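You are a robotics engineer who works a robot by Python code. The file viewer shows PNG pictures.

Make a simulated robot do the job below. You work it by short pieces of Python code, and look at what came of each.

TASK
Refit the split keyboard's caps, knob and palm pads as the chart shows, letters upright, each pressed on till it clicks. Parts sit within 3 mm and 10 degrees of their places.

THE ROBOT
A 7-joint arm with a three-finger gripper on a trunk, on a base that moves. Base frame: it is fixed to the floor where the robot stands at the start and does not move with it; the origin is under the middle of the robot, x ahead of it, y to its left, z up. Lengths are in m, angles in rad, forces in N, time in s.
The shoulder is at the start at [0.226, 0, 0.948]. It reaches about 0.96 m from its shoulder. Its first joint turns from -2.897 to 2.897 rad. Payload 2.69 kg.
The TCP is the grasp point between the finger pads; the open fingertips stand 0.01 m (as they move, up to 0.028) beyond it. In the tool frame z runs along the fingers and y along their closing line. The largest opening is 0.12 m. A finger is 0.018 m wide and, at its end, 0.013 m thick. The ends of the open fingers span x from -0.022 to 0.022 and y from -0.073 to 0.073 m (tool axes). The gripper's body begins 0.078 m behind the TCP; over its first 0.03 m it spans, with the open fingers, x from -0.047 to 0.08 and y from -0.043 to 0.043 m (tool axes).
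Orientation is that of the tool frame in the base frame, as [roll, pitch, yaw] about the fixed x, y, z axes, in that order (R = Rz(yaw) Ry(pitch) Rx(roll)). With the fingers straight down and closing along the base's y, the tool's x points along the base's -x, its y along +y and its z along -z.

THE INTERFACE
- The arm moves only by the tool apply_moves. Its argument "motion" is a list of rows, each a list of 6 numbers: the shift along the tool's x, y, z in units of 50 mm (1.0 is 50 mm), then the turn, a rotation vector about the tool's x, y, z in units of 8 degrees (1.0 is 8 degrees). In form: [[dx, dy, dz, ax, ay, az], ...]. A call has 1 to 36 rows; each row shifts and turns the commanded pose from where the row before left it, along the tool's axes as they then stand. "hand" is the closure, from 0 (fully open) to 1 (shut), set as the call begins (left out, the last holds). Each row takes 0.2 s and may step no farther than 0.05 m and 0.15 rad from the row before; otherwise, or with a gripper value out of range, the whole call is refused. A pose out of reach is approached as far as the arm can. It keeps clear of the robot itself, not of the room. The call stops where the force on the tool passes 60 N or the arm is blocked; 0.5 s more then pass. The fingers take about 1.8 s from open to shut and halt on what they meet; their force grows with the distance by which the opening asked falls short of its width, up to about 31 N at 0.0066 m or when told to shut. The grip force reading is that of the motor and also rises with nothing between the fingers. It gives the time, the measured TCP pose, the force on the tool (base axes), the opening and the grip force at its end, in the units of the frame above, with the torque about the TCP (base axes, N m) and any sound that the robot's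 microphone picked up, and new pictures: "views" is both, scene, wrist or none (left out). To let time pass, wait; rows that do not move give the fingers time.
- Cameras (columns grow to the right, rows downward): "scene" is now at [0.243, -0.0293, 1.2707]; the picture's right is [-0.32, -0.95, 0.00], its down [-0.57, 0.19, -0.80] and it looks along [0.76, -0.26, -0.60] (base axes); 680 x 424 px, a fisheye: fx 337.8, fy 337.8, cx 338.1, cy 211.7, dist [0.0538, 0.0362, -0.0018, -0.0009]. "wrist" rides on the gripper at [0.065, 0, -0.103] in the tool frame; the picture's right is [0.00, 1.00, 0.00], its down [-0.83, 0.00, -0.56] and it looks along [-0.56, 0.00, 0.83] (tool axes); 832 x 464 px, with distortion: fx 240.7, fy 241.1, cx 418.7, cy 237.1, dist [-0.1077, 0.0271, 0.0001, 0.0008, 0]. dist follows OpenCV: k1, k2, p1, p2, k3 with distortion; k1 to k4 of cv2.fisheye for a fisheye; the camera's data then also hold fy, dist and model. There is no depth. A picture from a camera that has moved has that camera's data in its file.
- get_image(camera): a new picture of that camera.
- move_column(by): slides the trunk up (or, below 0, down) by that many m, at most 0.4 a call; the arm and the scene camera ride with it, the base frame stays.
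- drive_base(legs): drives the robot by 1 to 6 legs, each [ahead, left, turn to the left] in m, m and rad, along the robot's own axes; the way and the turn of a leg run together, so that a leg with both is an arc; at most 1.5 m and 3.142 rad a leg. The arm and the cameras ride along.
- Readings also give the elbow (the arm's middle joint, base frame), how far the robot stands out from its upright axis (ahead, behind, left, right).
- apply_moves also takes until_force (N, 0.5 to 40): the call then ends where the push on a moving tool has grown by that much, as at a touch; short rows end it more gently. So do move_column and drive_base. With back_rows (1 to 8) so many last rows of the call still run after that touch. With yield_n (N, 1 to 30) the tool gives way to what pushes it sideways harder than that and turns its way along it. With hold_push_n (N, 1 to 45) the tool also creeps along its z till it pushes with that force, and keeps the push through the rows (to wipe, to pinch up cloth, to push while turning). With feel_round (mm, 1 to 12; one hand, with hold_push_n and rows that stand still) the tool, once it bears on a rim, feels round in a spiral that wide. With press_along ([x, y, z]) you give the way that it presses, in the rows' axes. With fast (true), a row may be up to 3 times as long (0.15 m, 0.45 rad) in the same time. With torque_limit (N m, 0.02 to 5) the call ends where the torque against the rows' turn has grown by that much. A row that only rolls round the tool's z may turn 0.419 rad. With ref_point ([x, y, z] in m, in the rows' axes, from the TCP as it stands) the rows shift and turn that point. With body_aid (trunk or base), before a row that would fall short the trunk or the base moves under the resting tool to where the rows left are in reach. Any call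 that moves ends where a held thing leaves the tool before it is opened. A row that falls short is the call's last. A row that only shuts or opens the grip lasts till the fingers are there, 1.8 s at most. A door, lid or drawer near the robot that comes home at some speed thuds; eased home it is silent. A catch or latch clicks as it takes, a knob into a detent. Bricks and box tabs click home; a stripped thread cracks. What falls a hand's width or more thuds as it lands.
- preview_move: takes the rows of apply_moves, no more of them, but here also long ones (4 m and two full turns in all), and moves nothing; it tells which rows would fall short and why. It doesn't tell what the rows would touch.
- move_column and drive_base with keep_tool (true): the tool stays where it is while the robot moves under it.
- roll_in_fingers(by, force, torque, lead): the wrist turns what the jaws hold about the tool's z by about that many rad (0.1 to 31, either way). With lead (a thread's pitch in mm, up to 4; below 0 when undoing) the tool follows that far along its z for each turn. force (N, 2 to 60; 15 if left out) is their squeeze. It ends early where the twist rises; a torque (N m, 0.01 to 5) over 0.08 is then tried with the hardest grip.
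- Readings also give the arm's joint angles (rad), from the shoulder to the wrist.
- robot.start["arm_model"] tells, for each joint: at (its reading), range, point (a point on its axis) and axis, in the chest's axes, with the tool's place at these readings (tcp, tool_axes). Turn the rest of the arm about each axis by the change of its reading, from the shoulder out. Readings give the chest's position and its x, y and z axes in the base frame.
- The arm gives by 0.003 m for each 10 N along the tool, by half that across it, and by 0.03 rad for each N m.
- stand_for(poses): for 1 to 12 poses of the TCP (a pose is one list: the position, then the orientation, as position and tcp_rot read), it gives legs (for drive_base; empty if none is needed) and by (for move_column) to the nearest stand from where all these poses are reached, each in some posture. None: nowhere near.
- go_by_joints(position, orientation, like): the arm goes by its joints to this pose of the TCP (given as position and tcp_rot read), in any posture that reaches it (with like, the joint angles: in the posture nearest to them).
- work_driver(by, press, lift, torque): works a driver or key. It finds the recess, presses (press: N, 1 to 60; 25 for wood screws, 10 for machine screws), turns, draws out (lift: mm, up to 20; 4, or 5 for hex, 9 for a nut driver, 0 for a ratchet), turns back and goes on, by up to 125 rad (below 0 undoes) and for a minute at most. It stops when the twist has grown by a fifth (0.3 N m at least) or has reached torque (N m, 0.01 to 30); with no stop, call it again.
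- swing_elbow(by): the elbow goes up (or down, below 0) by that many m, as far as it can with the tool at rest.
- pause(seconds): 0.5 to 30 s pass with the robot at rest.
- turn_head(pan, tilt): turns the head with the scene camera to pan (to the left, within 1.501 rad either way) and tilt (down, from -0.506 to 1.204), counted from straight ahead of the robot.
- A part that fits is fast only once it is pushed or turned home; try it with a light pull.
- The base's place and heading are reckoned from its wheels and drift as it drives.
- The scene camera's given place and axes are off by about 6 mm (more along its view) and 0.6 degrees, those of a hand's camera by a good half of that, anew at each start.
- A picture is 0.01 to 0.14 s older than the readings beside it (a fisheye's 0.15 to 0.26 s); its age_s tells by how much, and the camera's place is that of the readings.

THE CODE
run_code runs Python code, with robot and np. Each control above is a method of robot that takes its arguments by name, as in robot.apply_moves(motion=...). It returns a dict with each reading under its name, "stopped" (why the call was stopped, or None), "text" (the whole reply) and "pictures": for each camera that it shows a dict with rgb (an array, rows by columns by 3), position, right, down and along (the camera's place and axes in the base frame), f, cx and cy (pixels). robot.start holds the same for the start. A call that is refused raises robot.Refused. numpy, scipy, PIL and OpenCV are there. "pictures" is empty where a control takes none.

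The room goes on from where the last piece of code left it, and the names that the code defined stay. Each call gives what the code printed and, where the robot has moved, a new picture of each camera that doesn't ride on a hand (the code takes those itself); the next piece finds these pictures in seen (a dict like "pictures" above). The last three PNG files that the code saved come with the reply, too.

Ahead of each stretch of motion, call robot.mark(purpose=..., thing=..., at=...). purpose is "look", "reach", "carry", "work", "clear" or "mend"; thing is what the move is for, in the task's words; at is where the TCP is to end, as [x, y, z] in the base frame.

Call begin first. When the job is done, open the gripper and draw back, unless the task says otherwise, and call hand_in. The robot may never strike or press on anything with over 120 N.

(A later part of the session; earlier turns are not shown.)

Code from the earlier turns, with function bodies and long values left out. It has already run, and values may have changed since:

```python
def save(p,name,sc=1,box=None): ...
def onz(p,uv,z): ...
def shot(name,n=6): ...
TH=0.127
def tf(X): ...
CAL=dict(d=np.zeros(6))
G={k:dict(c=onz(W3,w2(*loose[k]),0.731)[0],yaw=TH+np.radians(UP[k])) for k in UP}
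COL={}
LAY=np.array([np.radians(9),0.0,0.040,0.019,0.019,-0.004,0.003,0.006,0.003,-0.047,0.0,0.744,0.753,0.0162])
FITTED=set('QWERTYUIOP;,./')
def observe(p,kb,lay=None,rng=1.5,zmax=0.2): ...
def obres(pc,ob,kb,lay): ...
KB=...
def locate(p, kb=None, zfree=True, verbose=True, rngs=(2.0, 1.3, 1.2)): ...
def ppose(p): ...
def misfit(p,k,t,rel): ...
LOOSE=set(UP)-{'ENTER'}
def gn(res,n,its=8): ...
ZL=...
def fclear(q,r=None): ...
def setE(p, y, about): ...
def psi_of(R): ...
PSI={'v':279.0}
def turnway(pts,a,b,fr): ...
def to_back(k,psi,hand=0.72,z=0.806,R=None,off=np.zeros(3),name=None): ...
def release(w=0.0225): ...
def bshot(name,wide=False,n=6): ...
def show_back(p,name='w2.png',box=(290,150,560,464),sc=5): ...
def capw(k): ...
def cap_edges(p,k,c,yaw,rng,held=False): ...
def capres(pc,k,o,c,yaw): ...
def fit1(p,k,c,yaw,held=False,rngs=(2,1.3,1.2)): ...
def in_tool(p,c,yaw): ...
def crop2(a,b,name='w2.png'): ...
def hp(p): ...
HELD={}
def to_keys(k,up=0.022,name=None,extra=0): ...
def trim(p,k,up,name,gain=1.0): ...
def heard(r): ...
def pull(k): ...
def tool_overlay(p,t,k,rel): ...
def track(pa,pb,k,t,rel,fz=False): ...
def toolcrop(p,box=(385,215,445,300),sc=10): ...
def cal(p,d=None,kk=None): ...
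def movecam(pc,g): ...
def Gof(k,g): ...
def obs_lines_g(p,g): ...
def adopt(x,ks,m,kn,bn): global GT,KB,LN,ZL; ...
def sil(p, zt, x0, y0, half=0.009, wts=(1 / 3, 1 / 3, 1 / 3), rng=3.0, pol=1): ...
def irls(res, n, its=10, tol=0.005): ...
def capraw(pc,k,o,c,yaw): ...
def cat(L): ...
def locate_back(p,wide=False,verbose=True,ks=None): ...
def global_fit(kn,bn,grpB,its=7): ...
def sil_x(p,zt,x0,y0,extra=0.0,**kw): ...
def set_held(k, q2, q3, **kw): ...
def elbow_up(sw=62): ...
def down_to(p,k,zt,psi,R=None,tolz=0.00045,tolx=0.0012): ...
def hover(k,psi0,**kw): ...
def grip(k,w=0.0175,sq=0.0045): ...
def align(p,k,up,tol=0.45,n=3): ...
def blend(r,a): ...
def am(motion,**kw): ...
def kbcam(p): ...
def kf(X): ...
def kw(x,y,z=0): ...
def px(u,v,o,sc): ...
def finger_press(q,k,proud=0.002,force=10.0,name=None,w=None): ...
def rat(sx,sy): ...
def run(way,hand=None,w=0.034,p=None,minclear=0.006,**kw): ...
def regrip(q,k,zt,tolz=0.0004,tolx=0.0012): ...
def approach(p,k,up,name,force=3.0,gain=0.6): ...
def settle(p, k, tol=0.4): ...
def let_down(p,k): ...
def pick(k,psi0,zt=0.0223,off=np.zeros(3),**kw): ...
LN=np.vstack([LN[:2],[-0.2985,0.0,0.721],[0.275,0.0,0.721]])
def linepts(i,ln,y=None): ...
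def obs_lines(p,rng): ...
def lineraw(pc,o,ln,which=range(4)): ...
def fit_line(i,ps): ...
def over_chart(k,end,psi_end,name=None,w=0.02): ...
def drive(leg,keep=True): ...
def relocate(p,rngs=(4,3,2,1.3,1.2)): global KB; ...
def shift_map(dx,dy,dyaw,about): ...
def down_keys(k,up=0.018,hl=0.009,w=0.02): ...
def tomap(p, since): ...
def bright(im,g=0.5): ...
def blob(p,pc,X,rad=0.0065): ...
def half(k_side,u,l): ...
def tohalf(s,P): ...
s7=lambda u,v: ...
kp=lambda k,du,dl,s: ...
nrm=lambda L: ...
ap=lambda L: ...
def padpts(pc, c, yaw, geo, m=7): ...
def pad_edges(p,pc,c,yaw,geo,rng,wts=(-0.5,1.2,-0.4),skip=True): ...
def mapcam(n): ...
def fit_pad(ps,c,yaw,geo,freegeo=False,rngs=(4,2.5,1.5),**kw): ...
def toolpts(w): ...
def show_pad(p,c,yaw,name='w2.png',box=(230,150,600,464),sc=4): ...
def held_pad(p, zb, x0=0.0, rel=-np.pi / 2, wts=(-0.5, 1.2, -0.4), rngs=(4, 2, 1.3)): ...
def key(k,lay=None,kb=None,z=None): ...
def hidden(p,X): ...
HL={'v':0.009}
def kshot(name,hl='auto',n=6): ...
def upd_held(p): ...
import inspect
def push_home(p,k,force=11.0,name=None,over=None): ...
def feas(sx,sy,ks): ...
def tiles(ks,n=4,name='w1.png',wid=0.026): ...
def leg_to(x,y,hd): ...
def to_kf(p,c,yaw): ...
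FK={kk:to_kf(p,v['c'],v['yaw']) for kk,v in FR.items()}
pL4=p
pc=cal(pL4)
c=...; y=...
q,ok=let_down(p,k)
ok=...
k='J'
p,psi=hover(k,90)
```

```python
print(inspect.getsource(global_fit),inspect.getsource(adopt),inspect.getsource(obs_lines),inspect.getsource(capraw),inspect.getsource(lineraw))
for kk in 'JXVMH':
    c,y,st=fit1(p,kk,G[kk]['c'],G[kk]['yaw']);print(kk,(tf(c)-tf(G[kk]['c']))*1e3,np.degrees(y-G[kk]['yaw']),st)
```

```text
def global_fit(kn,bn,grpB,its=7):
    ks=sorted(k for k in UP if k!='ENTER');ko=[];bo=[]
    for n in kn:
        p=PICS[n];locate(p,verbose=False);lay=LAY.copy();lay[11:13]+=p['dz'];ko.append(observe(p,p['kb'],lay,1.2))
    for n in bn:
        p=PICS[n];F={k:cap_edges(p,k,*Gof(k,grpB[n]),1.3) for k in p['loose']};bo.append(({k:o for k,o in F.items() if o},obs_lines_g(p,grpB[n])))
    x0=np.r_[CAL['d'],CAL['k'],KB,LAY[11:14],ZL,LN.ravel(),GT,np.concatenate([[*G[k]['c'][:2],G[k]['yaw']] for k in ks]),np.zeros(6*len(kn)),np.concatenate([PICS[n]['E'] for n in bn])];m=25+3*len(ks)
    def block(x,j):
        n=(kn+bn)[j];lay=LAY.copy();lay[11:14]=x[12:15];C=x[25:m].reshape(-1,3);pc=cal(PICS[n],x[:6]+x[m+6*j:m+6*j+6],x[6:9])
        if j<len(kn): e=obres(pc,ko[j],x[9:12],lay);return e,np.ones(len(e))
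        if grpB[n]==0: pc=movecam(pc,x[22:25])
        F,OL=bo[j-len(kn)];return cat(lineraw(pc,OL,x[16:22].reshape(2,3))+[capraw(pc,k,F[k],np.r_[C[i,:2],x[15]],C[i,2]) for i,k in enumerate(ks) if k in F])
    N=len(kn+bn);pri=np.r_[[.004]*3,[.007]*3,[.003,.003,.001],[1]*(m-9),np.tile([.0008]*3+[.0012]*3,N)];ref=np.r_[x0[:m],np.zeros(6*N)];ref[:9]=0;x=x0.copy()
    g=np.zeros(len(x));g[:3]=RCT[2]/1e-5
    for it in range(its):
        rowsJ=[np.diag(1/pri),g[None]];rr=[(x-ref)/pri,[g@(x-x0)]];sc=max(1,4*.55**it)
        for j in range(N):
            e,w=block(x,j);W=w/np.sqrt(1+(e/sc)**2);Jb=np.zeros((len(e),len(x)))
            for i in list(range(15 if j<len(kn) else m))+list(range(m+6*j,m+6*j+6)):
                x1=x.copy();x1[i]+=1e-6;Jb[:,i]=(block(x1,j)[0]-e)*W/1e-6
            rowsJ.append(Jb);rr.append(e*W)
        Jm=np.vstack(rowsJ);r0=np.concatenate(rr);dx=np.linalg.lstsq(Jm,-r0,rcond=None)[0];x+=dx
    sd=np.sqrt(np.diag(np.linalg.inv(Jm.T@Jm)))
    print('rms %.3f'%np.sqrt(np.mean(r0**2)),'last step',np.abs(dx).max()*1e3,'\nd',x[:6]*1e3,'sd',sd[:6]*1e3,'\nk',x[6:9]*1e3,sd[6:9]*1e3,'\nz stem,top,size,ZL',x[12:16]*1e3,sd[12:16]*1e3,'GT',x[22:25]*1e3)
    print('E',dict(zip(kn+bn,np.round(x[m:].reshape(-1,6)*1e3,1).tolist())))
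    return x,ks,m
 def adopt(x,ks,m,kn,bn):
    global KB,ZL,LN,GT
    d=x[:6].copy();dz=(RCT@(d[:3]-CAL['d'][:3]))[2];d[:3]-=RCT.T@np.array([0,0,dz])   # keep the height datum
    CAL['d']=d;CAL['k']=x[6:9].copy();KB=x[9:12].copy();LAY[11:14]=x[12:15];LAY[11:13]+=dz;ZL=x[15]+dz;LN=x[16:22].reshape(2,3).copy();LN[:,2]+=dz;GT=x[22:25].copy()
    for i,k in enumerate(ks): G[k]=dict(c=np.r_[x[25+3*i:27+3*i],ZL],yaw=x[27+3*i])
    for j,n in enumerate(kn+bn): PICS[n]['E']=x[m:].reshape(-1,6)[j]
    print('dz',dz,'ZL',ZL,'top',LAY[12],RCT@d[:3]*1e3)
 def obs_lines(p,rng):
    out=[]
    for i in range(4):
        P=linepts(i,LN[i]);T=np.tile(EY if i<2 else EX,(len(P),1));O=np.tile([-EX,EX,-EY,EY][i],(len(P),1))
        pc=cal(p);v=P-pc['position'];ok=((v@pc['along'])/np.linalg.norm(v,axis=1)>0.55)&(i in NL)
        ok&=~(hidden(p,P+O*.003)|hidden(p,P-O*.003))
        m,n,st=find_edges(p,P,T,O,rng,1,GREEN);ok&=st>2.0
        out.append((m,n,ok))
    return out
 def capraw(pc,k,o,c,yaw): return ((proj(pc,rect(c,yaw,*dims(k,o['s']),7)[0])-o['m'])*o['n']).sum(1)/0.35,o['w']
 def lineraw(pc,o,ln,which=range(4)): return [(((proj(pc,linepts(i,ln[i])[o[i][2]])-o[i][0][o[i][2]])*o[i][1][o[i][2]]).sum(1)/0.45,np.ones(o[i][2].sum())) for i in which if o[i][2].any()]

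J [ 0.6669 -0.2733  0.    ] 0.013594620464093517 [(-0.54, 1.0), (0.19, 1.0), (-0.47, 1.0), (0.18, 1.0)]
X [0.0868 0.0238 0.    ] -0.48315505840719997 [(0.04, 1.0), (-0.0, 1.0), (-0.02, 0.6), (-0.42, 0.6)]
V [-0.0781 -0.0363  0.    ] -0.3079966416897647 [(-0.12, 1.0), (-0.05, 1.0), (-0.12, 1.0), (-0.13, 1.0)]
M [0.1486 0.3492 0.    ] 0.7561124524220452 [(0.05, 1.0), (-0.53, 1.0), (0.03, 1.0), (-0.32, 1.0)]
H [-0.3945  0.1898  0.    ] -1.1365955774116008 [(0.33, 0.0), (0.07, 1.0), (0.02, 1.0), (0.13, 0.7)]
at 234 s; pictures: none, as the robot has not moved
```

```python
def refine_back(p,sig=np.array([3,3,1.0,1.2,1.2,5.0]),sc=0.7):
    p0=dict(p);p0['E']=np.zeros(6);about=ppose(p0)[0];Y=p['Y'].copy()
    for rng in (1.6,1.2):
        F={k:cap_edges(p,k,G[k]['c'],G[k]['yaw'],rng) for k in sorted(LOOSE)};F={k:o for k,o in F.items() if o};ks=list(F)
        OL=obs_lines(p,rng*1.5) if p.get('lines',True) else None
        def res(y):
            pc=cal(p,CAL['d']+setE(p,(Y+y[:6])*1e-3,about));C=y[6:].reshape(-1,3)
            return (np.r_[(Y+y[:6])/sig,(C/[sc,sc,2]).ravel()],)+cat((lineraw(pc,OL,LN) if OL else [])+[capraw(pc,k,F[k],G[k]['c']+np.r_[C[i,:2],0]*1e-3,G[k]['yaw']+C[i,2]*1e-2) for i,k in enumerate(ks)])
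        y,sd,rms=irls(res,6+3*len(ks),7);Y=Y+y[:6];p['E']=setE(p,Y*1e-3,about);C=y[6:].reshape(-1,3)
        for i,k in enumerate(ks): G[k]=dict(c=G[k]['c']+np.r_[C[i,:2],0]*1e-3,yaw=G[k]['yaw']+C[i,2]*1e-2)
        print('  refine',np.round(Y,1),'sd',sd[:3].round(2),'rms %.2f'%rms,{k:C[i].round(1).tolist() for i,k in enumerate(ks)})
    p['Y']=Y
refine_back(p)
# take the new stand's offset into the map
def absorb(p):
    p0=dict(p);p0['E']=np.zeros(6);about=ppose(p0)[0];Y=p['Y']*1e-3
    shift_map(-Y[0],-Y[1],-Y[5],np.r_[about[:2],0]);p['F']=locate_back(p)
absorb(p);print(in_tool(p,G[k]['c'],G[k]['yaw']),np.degrees(G[k]['yaw']-TH))
psi=np.degrees(G[k]['yaw']-TH)+90;PSI['v']=psi
q2=down_to(p,k,0.0222,psi);q3=grip(k);set_held(k,q2,q3);crop2(q2,q3)
```

```text
refine [-1.5  2.4 -1.8  0.2  0.2  6. ] sd [0.2  0.35 0.22] rms 0.75 {'H': [-0.4, 0.3, -1.4], 'J': [0.9, -0.5, -0.4], 'M': [0.1, 0.4, 0.7], 'V': [0.2, 0.0, -0.4], 'X': [0.2, -0.2, -0.2]}
  refine [-1.4  2.3 -1.7  0.1  0.1  6.9] sd [0.2  0.35 0.22] rms 0.67 {'H': [0.1, 0.0, -0.4], 'J': [0.2, -0.1, 0.2], 'M': [0.1, 0.0, 0.5], 'V': [0.1, -0.0, -0.0], 'X': [0.1, -0.0, -0.1]}
  back corr [ 0.  -0.  -1.7  0.4  0.4 -0.1] sd [0.09 0.1  0.13] rms 0.66 HJMVX [8, 12, 0, 0]
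(array([0.0034, 0.0013, 0.0724]), np.float64(-1.5816953666041487)) -0.5269372414747207
  forearm will be 0.058 off
  tf tcp [0.8244 0.1984 0.7569] elbow [0.5271 0.3167 1.1648] wrist [0.8223 0.1992 0.9919] forearm axis to chart edge 0.057
  swivel 47.2 F [-0.1, 0.1, -0.1] []
  back corr [ 1.2  0.7 -1.7 -1.   0.3 -0.1] sd [0.05 0.06 0.1 ] rms 0.69 HJMVX [7, 10, 0, 0]
  cap in tool [ 0.2579 -0.2748 22.772 ] rel -89.8
  back corr [ 0.6  0.2 -1.3 -0.5  1.2 -1.3] sd [0.05 0.06 0.1 ] rms 0.67 HJMVX [7, 10, 0, 0]
  cap in tool [-0.2564 -0.652  23.0779] rel -89.8
  back corr [ 0.5  0.9 -1.5 -0.8  1.3 -1.6] sd [0.05 0.06 0.09] rms 0.63 HJMVX [7, 10, 0, 0]
  cap in tool [-0.6018  0.4524 21.4193] rel -89.8
  grip 0.0178 18.3 [-0.9, 0.3, 1.0] ['mean force: [0.25, 0.01, -0.07]']
  back corr [ 0.4  0.9 -1.3 -1.1  1.3 -0.6] sd [0.06 0.06 0.12] rms 0.75 HMVX [7, 10, 0, 0]
  held z 21.40, x by outline [-0.3994 -0.8214] by map+letter -0.59 ncc 0.96
at 237 s; pictures: scene, w2.png
```

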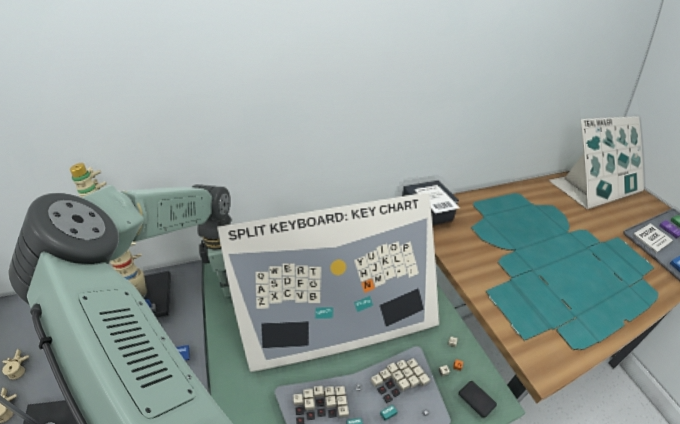

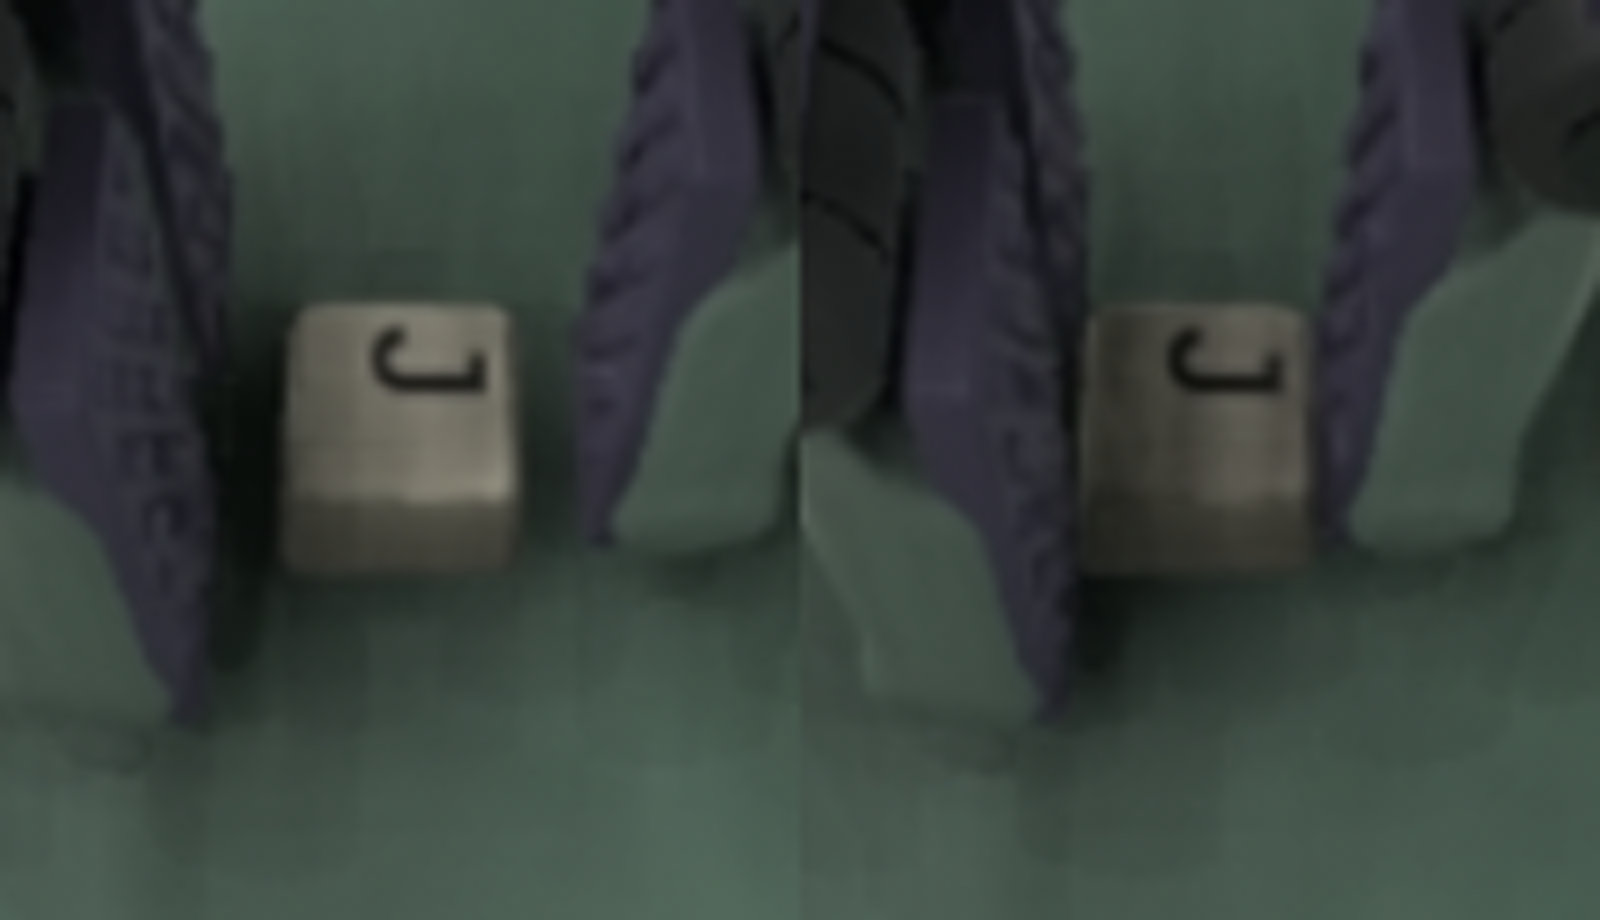

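```python
assert q3['r']['grip_width']>0.017
p=to_keys(k,up=0.018);p=approach(p,k,0.0062,k+'5');p=settle(p,k,0.55)
save(p['rgb'][::-1,::-1],'w1.png',5,(300,150,540,360))
```

```text
rows 22 {'chart': 0.03, 'wall': 0.079, 'gusset': 0.071, 'printer': 0.354} 
  t 242.2 err [-1.7201  1.2554 -0.4429] F [0.0, 0.6, -0.1] w 0.0178 17.8 q [-0.48, 1.843, 1.689, 2.4, 1.466, 1.292, -0.487]
  kb shift mm [-0.7256 -0.5895] yaw -0.09 dz 0.18 sd [0.0681 0.0318 0.6734 0.098 ] rms 0.60 UBG.I/OKP,;L
  held at [-0.5696  0.3069 21.4047] rel -90.2 ncc 0.98
  cap off: tool x -0.91 y 0.27, above seat 18.93 mm, yaw 0.27 deg, tilt [-0.3105 -0.0501]
  cap off: tool x -0.91 y 0.27, above seat 18.93 mm, yaw 0.27 deg, tilt [-0.3105 -0.0501]
  F [-1.2, -0.6, 0.4] []
  kb shift mm [-0.2772 -1.1879] yaw -0.18 dz 0.88 sd [0.0985 0.038  0.9516 0.1199] rms 0.71 G.I/OKP,;L
  held at [-0.5219  0.2639 21.4047] rel -89.3 ncc 0.98
  cap off: tool x -0.27 y -0.59, above seat 7.37 mm, yaw 0.18 deg, tilt [-0.2794 -0.0072]
  cmd [0.194  0.5399 2.4219] F [-0.1, -0.5, 0.9] [-0.463, 1.827, 1.731, 2.395, 1.506, 1.276, -0.497]
  kb shift mm [-0.3723 -1.0373] yaw -0.24 dz -0.46 sd [0.1177 0.0415 1.1394 0.1387] rms 0.77 .I/OKP,;L
  held at [-0.5396  0.2649 21.4047] rel -89.2 ncc 0.97
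  cap off: tool x 0.69 y -0.11, above seat 4.84 mm, yaw 0.26 deg, tilt [-0.2929  0.027 ]
  cmd [-0.583  0.167 -0.103] F [0.2, 0.1, -0.4] [-0.466, 1.827, 1.731, 2.398, 1.508, 1.274, -0.499]
  kb shift mm [0.2247 0.3564] yaw -0.17 dz 0.56 sd [0.1825 0.0793 1.7884 0.1872] rms 0.82 .I/OKP;L
  held at [-0.5419  0.2822 21.4047] rel -89.5 ncc 0.98
  cap off: tool x 1.74 y 0.31, above seat 4.87 mm, yaw 0.27 deg, tilt [-0.271  -0.0173]
  cmd [-1.409  -0.1763 -0.0018] F [0.5, -0.7, 0.4] [-0.473, 1.827, 1.731, 2.403, 1.508, 1.274, -0.497]
  kb shift mm [-0.64   -0.5957] yaw -0.20 dz -0.34 sd [0.1064 0.0366 1.0311 0.111 ] rms 0.67 G.I/OKP,;L
  held at [-0.5547  0.2896 21.4047] rel -89.7 ncc 0.98
  cap off: tool x -2.57 y 0.33, above seat 4.69 mm, yaw 0.27 deg, tilt [-0.242 -0.081]
  cmd [ 2.065  -0.1762 -0.0022] F [-0.3, -0.5, 1.3] [-0.464, 1.827, 1.731, 2.396, 1.506, 1.276, -0.499]
  kb shift mm [ 0.6342 -1.2663] yaw -0.14 dz 0.33 sd [0.1032 0.0378 1.0025 0.1233] rms 0.70 G.I/OKP,;L
  held at [-0.5413  0.2763 21.4047] rel -89.5 ncc 0.98
  cap off: tool x -0.15 y 0.27, above seat 4.65 mm, yaw 0.23 deg, tilt [-0.2481  0.0336]
at 245 s; pictures: scene, w1.png
```

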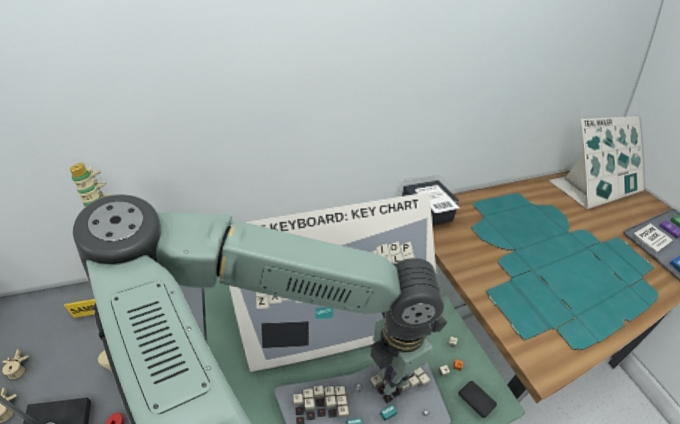

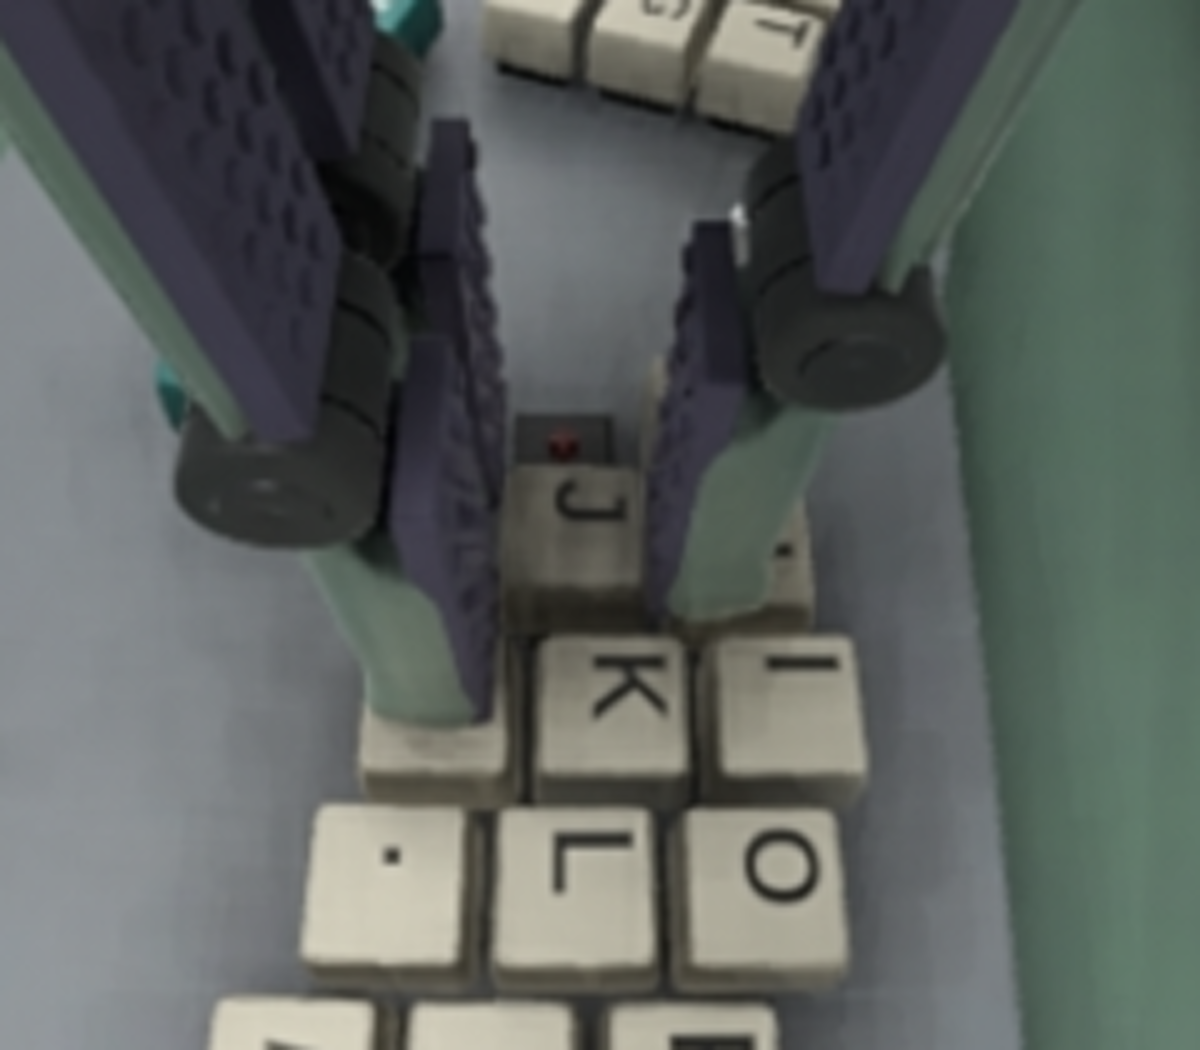

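```python
def locate_ms(p,starts=((0,0),(1.3,0),(-1.3,0),(0,1.3),(0,-1.3))):
    best=[]
    for s in starts:
        try:
            kb,dz=locate(p,kb=KB+np.r_[s,0]*1e-3,verbose=False);l=LAY.copy();l[11:13]+=dz
            ob=observe(p,kb,l,1.2);e=obres(cal(p),ob,kb,l);best.append((float(np.exp(-e*e/2).sum()),kb,dz))
        except Exception as ex: pass
    sc=[b[0] for b in best];b=best[int(np.argmax(sc))];p['kb'],p['dz']=b[1],b[2]
    print('  kb shift',((b[1]-KB)*1e3).round(2),'dz %.2f'%(b[2]*1e3),'scores',np.round(sc).astype(int).tolist())
def kshot(name,hl='auto',n=6):
    p=shot(name,n);p['fitted']=set(k for k in FITTED if k in COL or k in('SPACE','ENTER'));p['held']=HL['v'] if hl=='auto' else hl;locate_ms(p);return p
import time;t0=time.time();locate_ms(p);print(time.time()-t0);p['e']=misfit(p,k,HELD['t'],HELD['rel'])
assert np.abs(p['e'][:2]).max()<0.6
q,ok=let_down(p,k);print(ok)
if ok:
    p,ok=finger_press(q,k);print(ok);save(p['rgb'][::-1,::-1],'w1.png',5,(300,150,540,360))
```

```text
kb shift [ 0.66 -1.27 -2.58] dz 0.34 scores [125, 125, 65, 65, 125]
17.635694980621338
  cap off: tool x -0.16 y 0.29, above seat 4.64 mm, yaw 0.24 deg, tilt [-0.2481  0.0336]
  kb shift [ 0.61 -1.25 -1.91] dz 0.28 scores [133, 133, 72, 71, 133]
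  if resting 1.8 proud: off [ 0.4984 -0.0112] turned 1.7 ncc 0.93
True
  >>> heard: snap
STOPPED stopped in row 10: the force on the tool changed by as much as was asked; the commanded pose now lies on the row's line, as far along as the tool got
  F [-0.2, 0.8, 0.9] [0.0, -0.04, -0.03] ['heard: snap', 'stopped in row 10:']
  kb shift [-0.36 -0.07 -3.96] dz -0.09 scores [144, 73, 144, 144, 143]
  tip over seat [ 0.3434 -0.1156  0.0625]
True
at 249 s; pictures: scene, w2.png, w1.png
```

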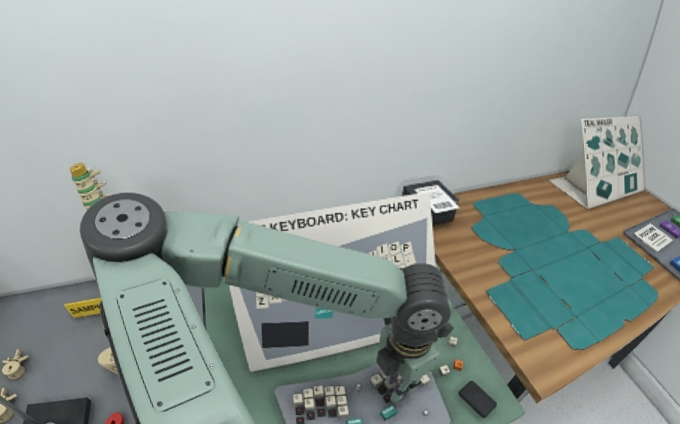

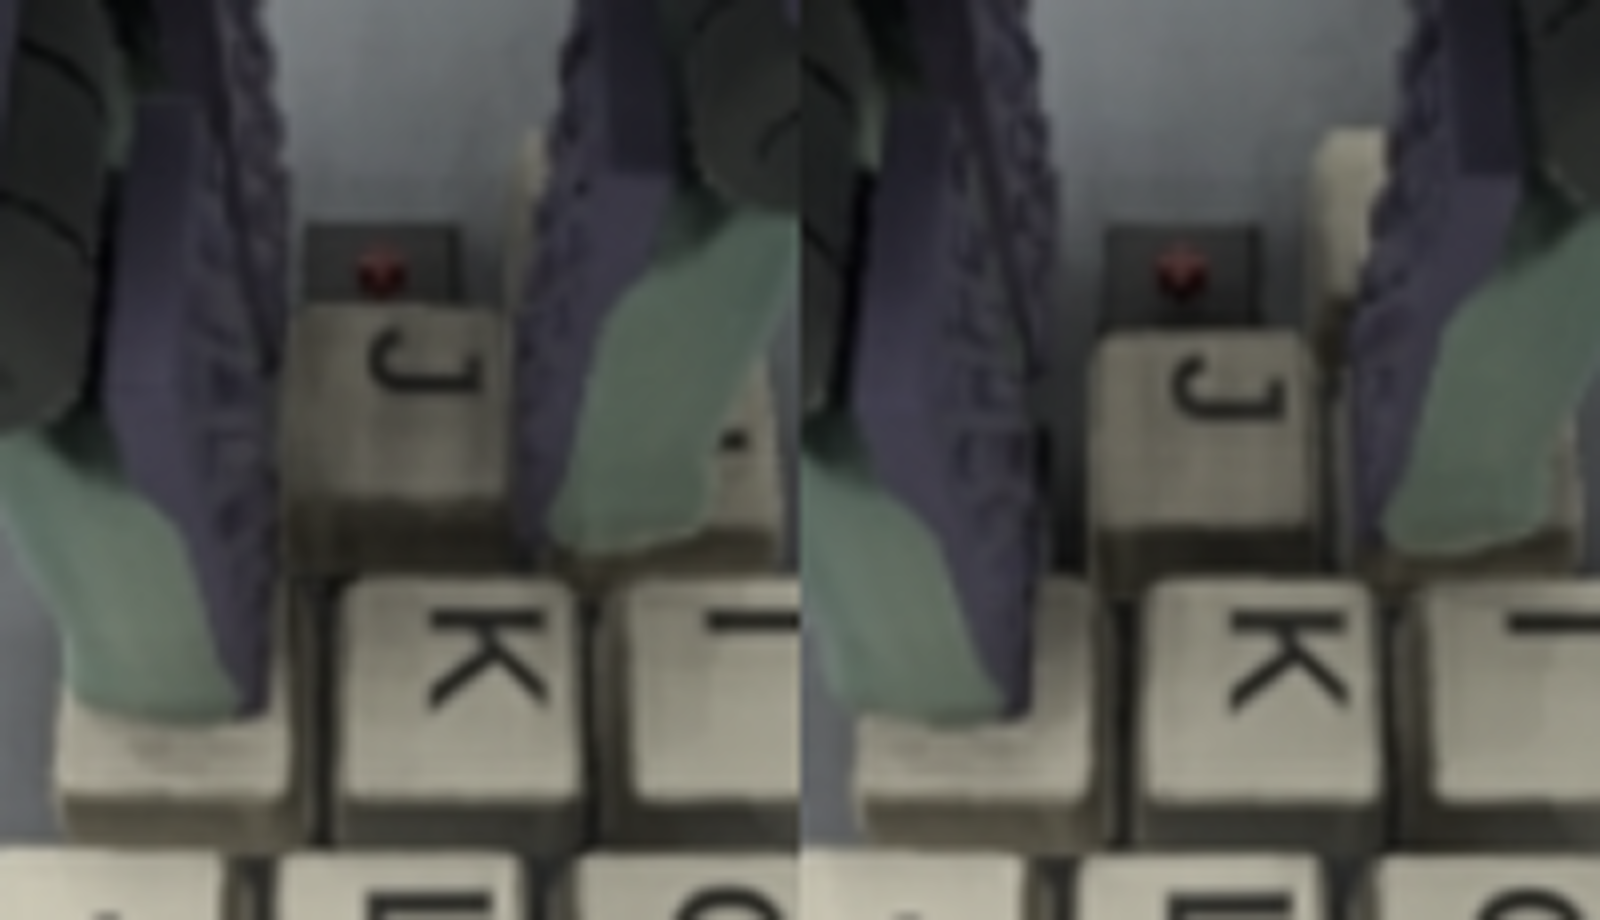

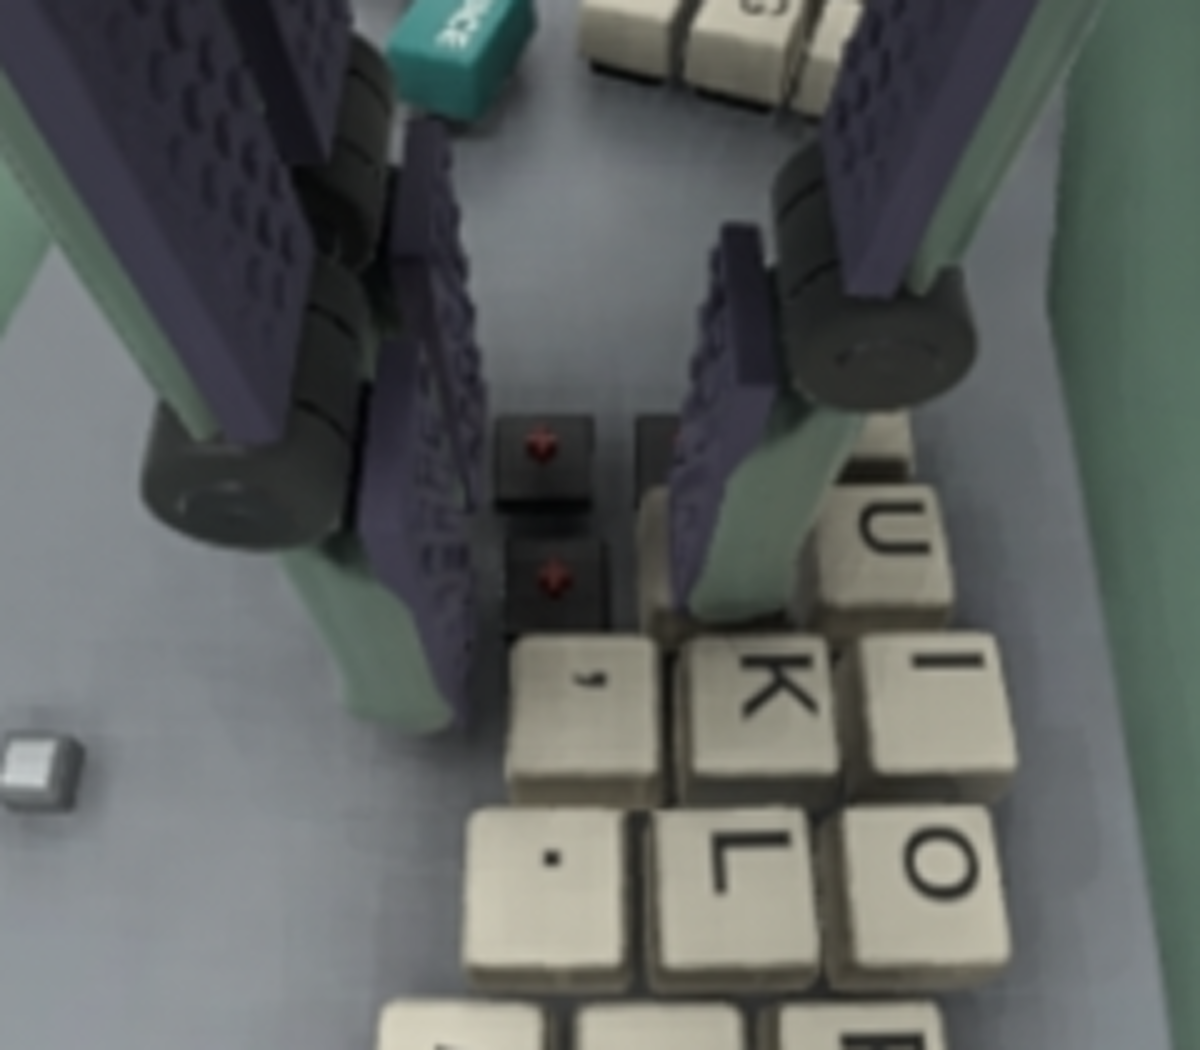

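```python
k='H';p,psi=hover(k,20);print(psi);show_back(p,box=(250,120,590,464),sc=4)
```

```text
  rows 22 {'chart': 0.027, 'wall': 0.014, 'gusset': 0.085, 'printer': 0.362} 
  t 254.4 err [ 0.0772 -1.0285 -1.8   ] F [0.4, -0.4, 0.7] w 0.0262 0.1 q [-0.426, 1.566, 1.548, 0.984, 1.59, 1.588, 2.236]
  tf tcp [0.8989 0.1035 0.8042] elbow [0.5765 0.267  1.0353] wrist [0.8997 0.1044 1.0406] forearm axis to chart edge 0.055
  elbow up 0.130 swivel 59.2  []
  back corr [ 0.9 -0.7  0.1 -0.3  0.6 -1.7] sd [0.08 0.08 0.1 ] rms 0.97 DHVXZ [6, 18, 0, 0]
  cap in tool (array([-0.0004,  0.0018,  0.0709]), np.float64(-1.5646298207621407))
19.358520200968556
at 256 s; pictures: scene, w2.png
```

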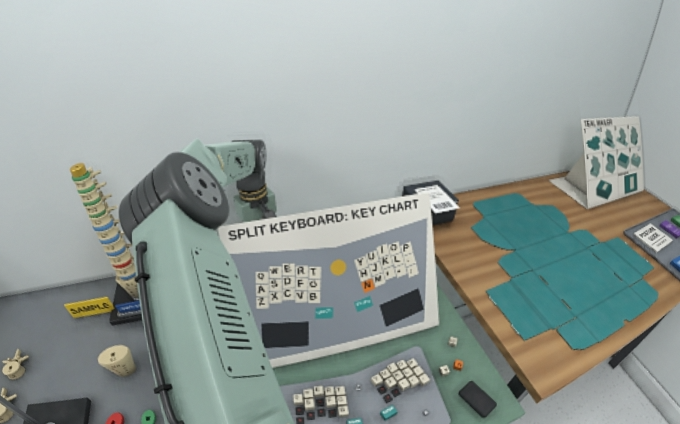

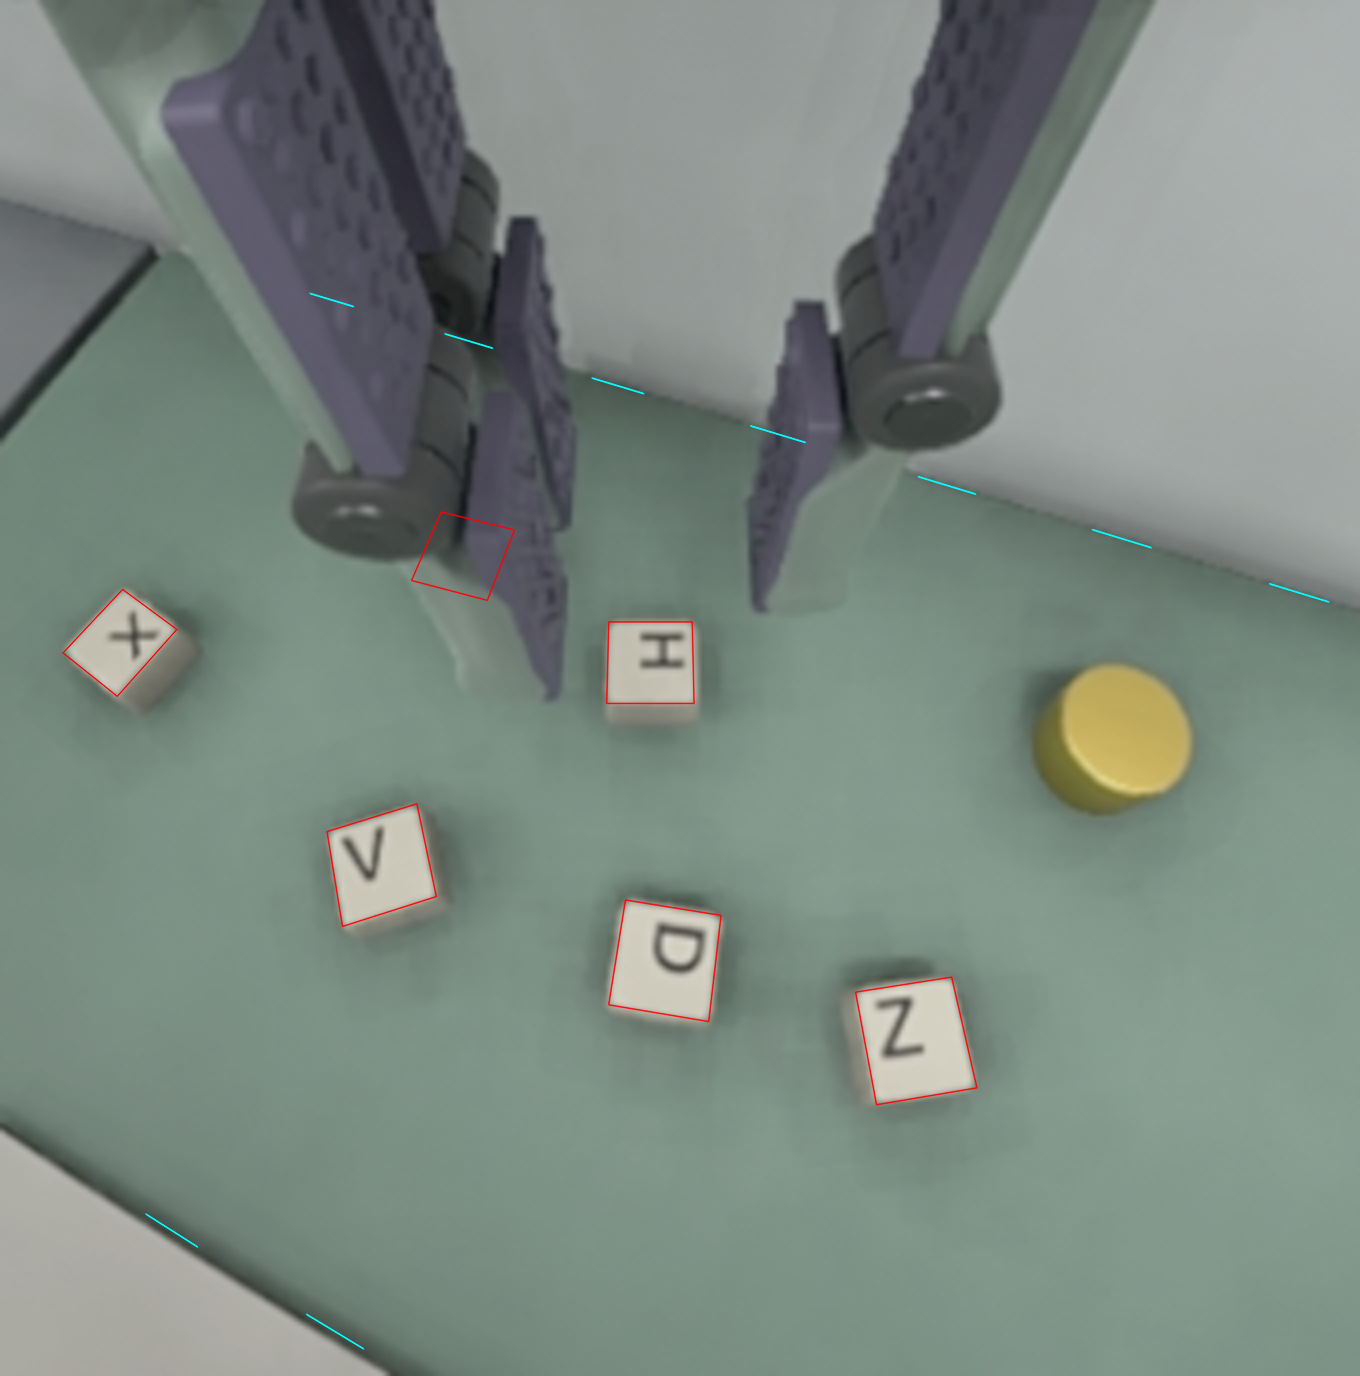

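```python
refine_back(p,sig=np.array([1.2,1.2,1.0,1.2,1.2,2.0]),sc=0.4)
q2=down_to(p,k,0.0219,psi,tolz=0.00068);q3=grip(k);set_held(k,q2,q3);crop2(q2,q3)
```

```text
refine [ 1.  -0.5 -0.7  0.3 -0.1 -0.4] sd [0.15 0.21 0.21] rms 0.80 {'D': [0.0, 0.3, 0.6], 'H': [-0.1, -0.1, 0.2], 'V': [0.0, -0.3, 0.2], 'X': [0.1, -0.2, -1.1], 'Z': [0.2, 0.5, -1.0]}
  refine [ 1.  -0.4 -0.9 -0.1 -0.   0.7] sd [0.15 0.2  0.21] rms 0.65 {'D': [0.0, 0.1, 0.2], 'H': [-0.1, 0.0, 0.2], 'V': [-0.0, -0.0, 0.2], 'X': [-0.1, -0.1, -0.5], 'Z': [0.0, 0.1, -0.3]}
  forearm will be 0.075 off
  tf tcp [0.8982 0.1052 0.7578] elbow [0.5786 0.2184 1.1177] wrist [0.899  0.1063 0.9926] forearm axis to chart edge 0.075
  swivel 49.1 F [-0.1, 0.1, 0.3] []
  back corr [ 0.8  0.6 -0.6  0.2  0.3  2.4] sd [0.03 0.04 0.06] rms 0.90 DHVXZ [3, 14, 0, 0]
  cap in tool [ 0.7087  0.3835 22.5582] rel -90.0
  grip 0.0178 18.3 [0.6, 0.0, 0.3] ['mean force: [0.13, 0.04, 0.23]']
  back corr [ 1.3 -0.4 -1.9  0.3 -0.6  0.1] sd [0.03 0.04 0.07] rms 0.76 DVXZ [3, 13, 0, 0]
  held z 22.27, x by outline [-0.0024 -0.715 ] by map+letter 0.05 ncc 0.99
at 259 s; pictures: scene, w2.png
```

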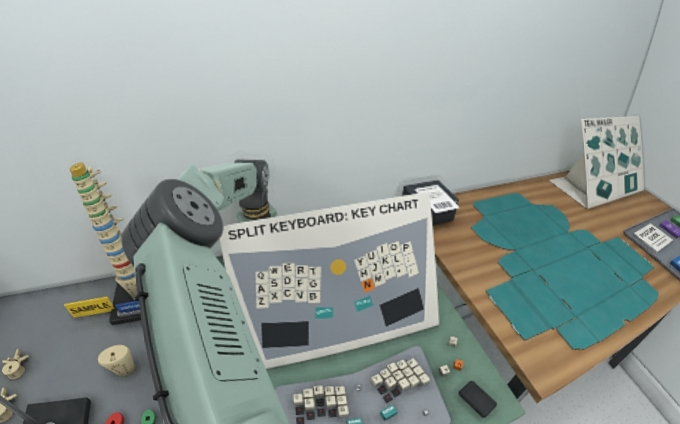

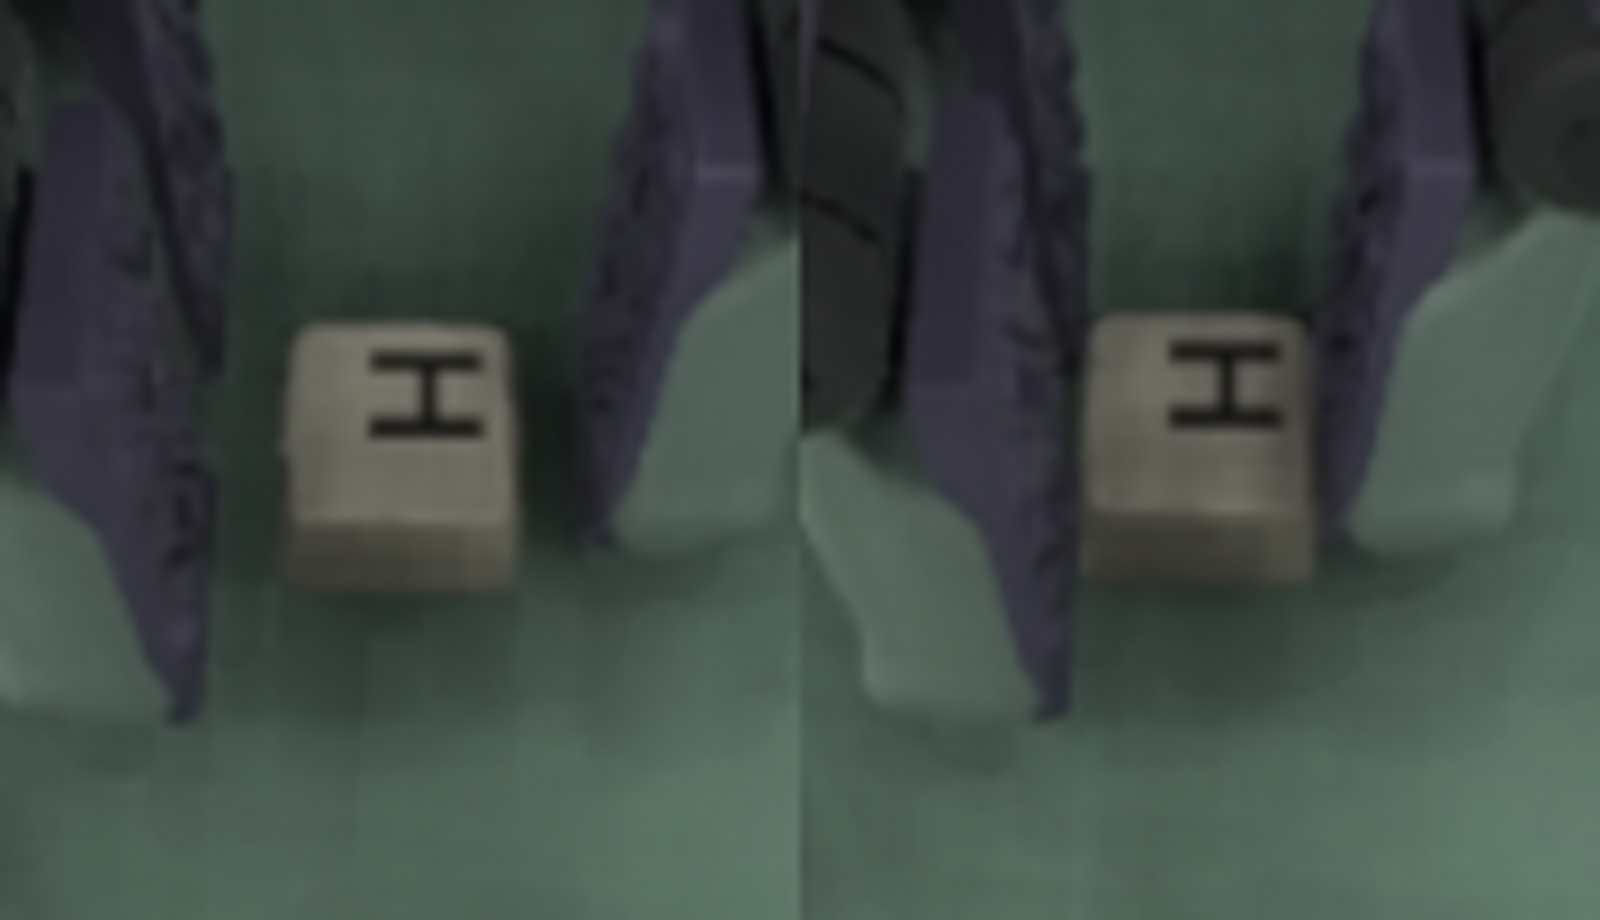

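```python
assert q3['r']['grip_width']>0.017
HELD['t0'][0]-=0.0002
p=to_keys(k,up=0.018);p=approach(p,k,0.0052,k+'5');p=settle(p,k,0.6)
save(p['rgb'][::-1,::-1],'w1.png',5,(300,150,540,360))
```

```text
rows 22 {'chart': 0.03, 'wall': 0.018, 'gusset': 0.074, 'printer': 0.37} 
  t 263.5 err [-1.9979  0.0606  1.5954] F [0.2, 0.5, 0.3] w 0.0178 18.2 q [-0.546, 1.822, 1.672, 2.454, 1.487, 1.311, -0.48]
  kb shift [ 0.42 -2.05 -4.73] dz -0.01 scores [113, 56, 113, 105, 214]
  held at [-0.1479  0.38   22.2664] rel -90.2 ncc 0.95
  cap off: tool x -0.70 y 0.80, above seat 18.77 mm, yaw 0.13 deg, tilt [-0.0402 -0.3172]
  cap off: tool x -0.70 y 0.80, above seat 18.77 mm, yaw 0.13 deg, tilt [-0.0402 -0.3172]
  F [-0.1, -1.2, -0.1] []
  kb shift [-0.37 -0.42 -1.71] dz 0.52 scores [198, 104, 198, 104, 198]
  held at [-0.1488  0.3835 22.2664] rel -90.2 ncc 0.97
  cap off: tool x -1.25 y -1.36, above seat 5.79 mm, yaw 0.08 deg, tilt [-0.0056 -0.1702]
  cmd [1.0509 1.103  0.7138] F [-0.2, 0.5, 0.5] [-0.531, 1.806, 1.714, 2.447, 1.525, 1.299, -0.487]
  kb shift [-0.53 -0.74 -2.26] dz 1.12 scores [191, 93, 191, 115, 191]
  held at [-0.1529  0.383  22.2664] rel -90.3 ncc 0.97
  cap off: tool x 0.72 y -0.17, above seat 5.76 mm, yaw 0.02 deg, tilt [-0.0786 -0.0298]
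  cmd [-0.5769  0.1633  1.6798] F [0.7, 0.1, 0.0] [-0.531, 1.803, 1.721, 2.449, 1.534, 1.295, -0.49]
  kb shift [ 0.44 -0.73 -3.31] dz 0.30 scores [183, 183, 102, 108, 183]
  held at [-0.1526  0.3862 22.2664] rel -90.3 ncc 0.96
  cap off: tool x 0.14 y 0.29, above seat 3.11 mm, yaw 0.06 deg, tilt [-0.0825 -0.1069]
at 266 s; pictures: scene, w1.png
```

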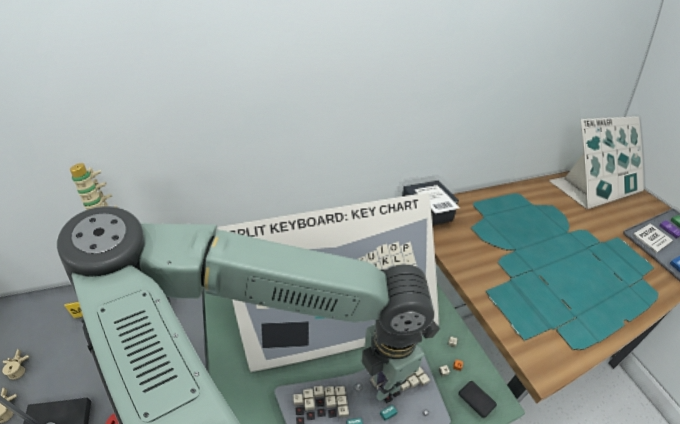

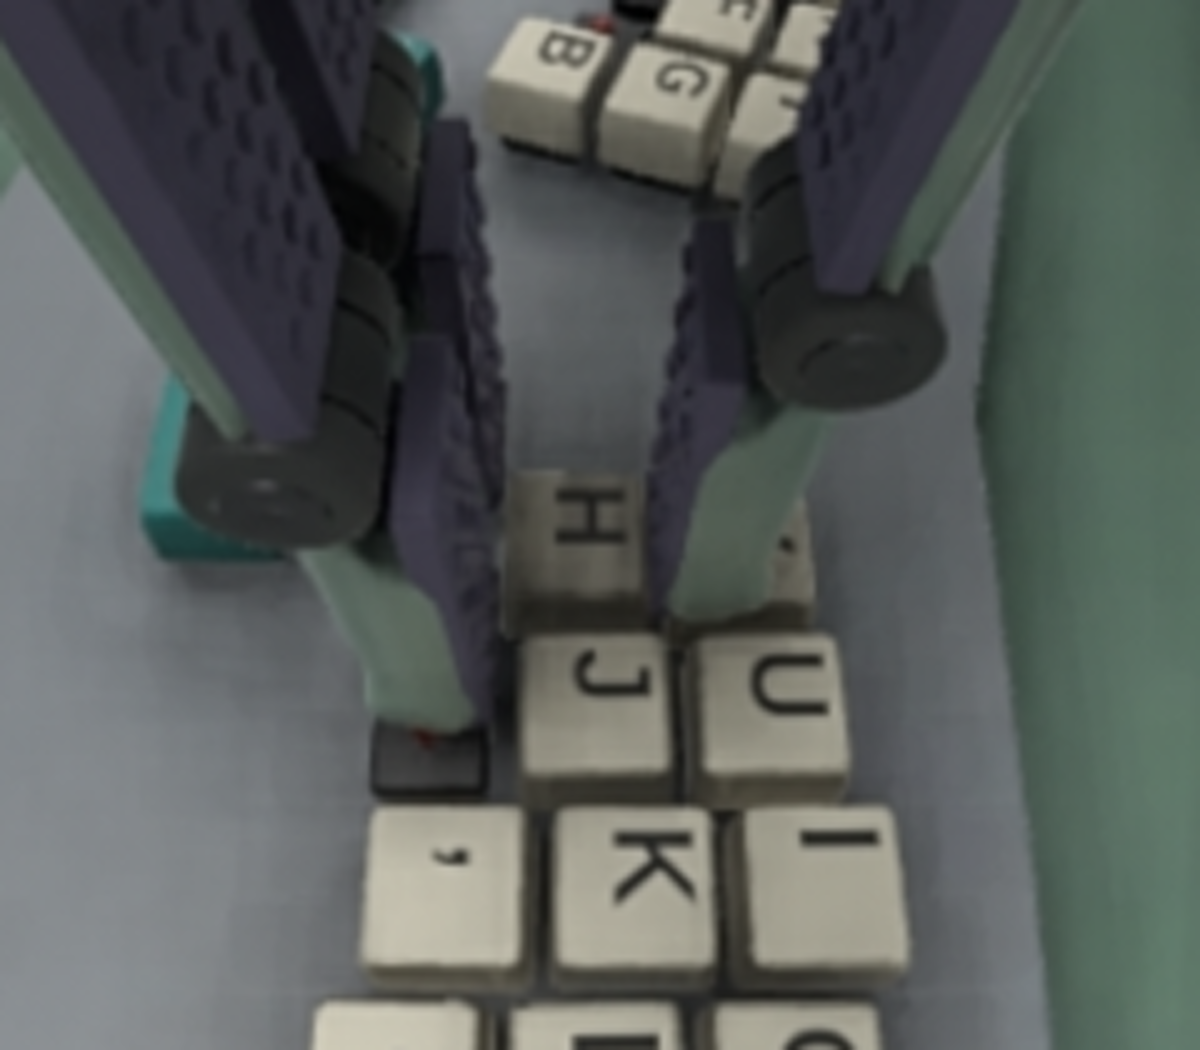

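```python
KB=KB+np.array([0,-0.0008,-0.0025])
q,ok=let_down(p,k);print(ok)
if ok:
    p,ok=finger_press(q,k);print(ok);save(p['rgb'][::-1,::-1],'w1.png',5,(300,150,540,360))
```

```text
kb shift [ 0.38  0.05 -0.53] dz 0.29 scores [188, 188, 94, 114, 188]
  if resting 1.8 proud: off [0.3269 0.0575] turned 0.9 ncc 0.95
True
  >>> heard: snap
STOPPED stopped in row 10: the force on the tool changed by as much as was asked; the commanded pose now lies on the row's line, as far along as the tool got
  F [0.0, 0.3, 2.1] [0.01, -0.04, 0.0] ['heard: snap', 'stopped in row 10:']
  kb shift [-1.44 -0.63 -1.38] dz -0.65 scores [198, 89, 199, 32, 199]
  tip over seat [-0.3136 -0.4147 -0.1555]
True
at 270 s; pictures: scene, w2.png, w1.png
```

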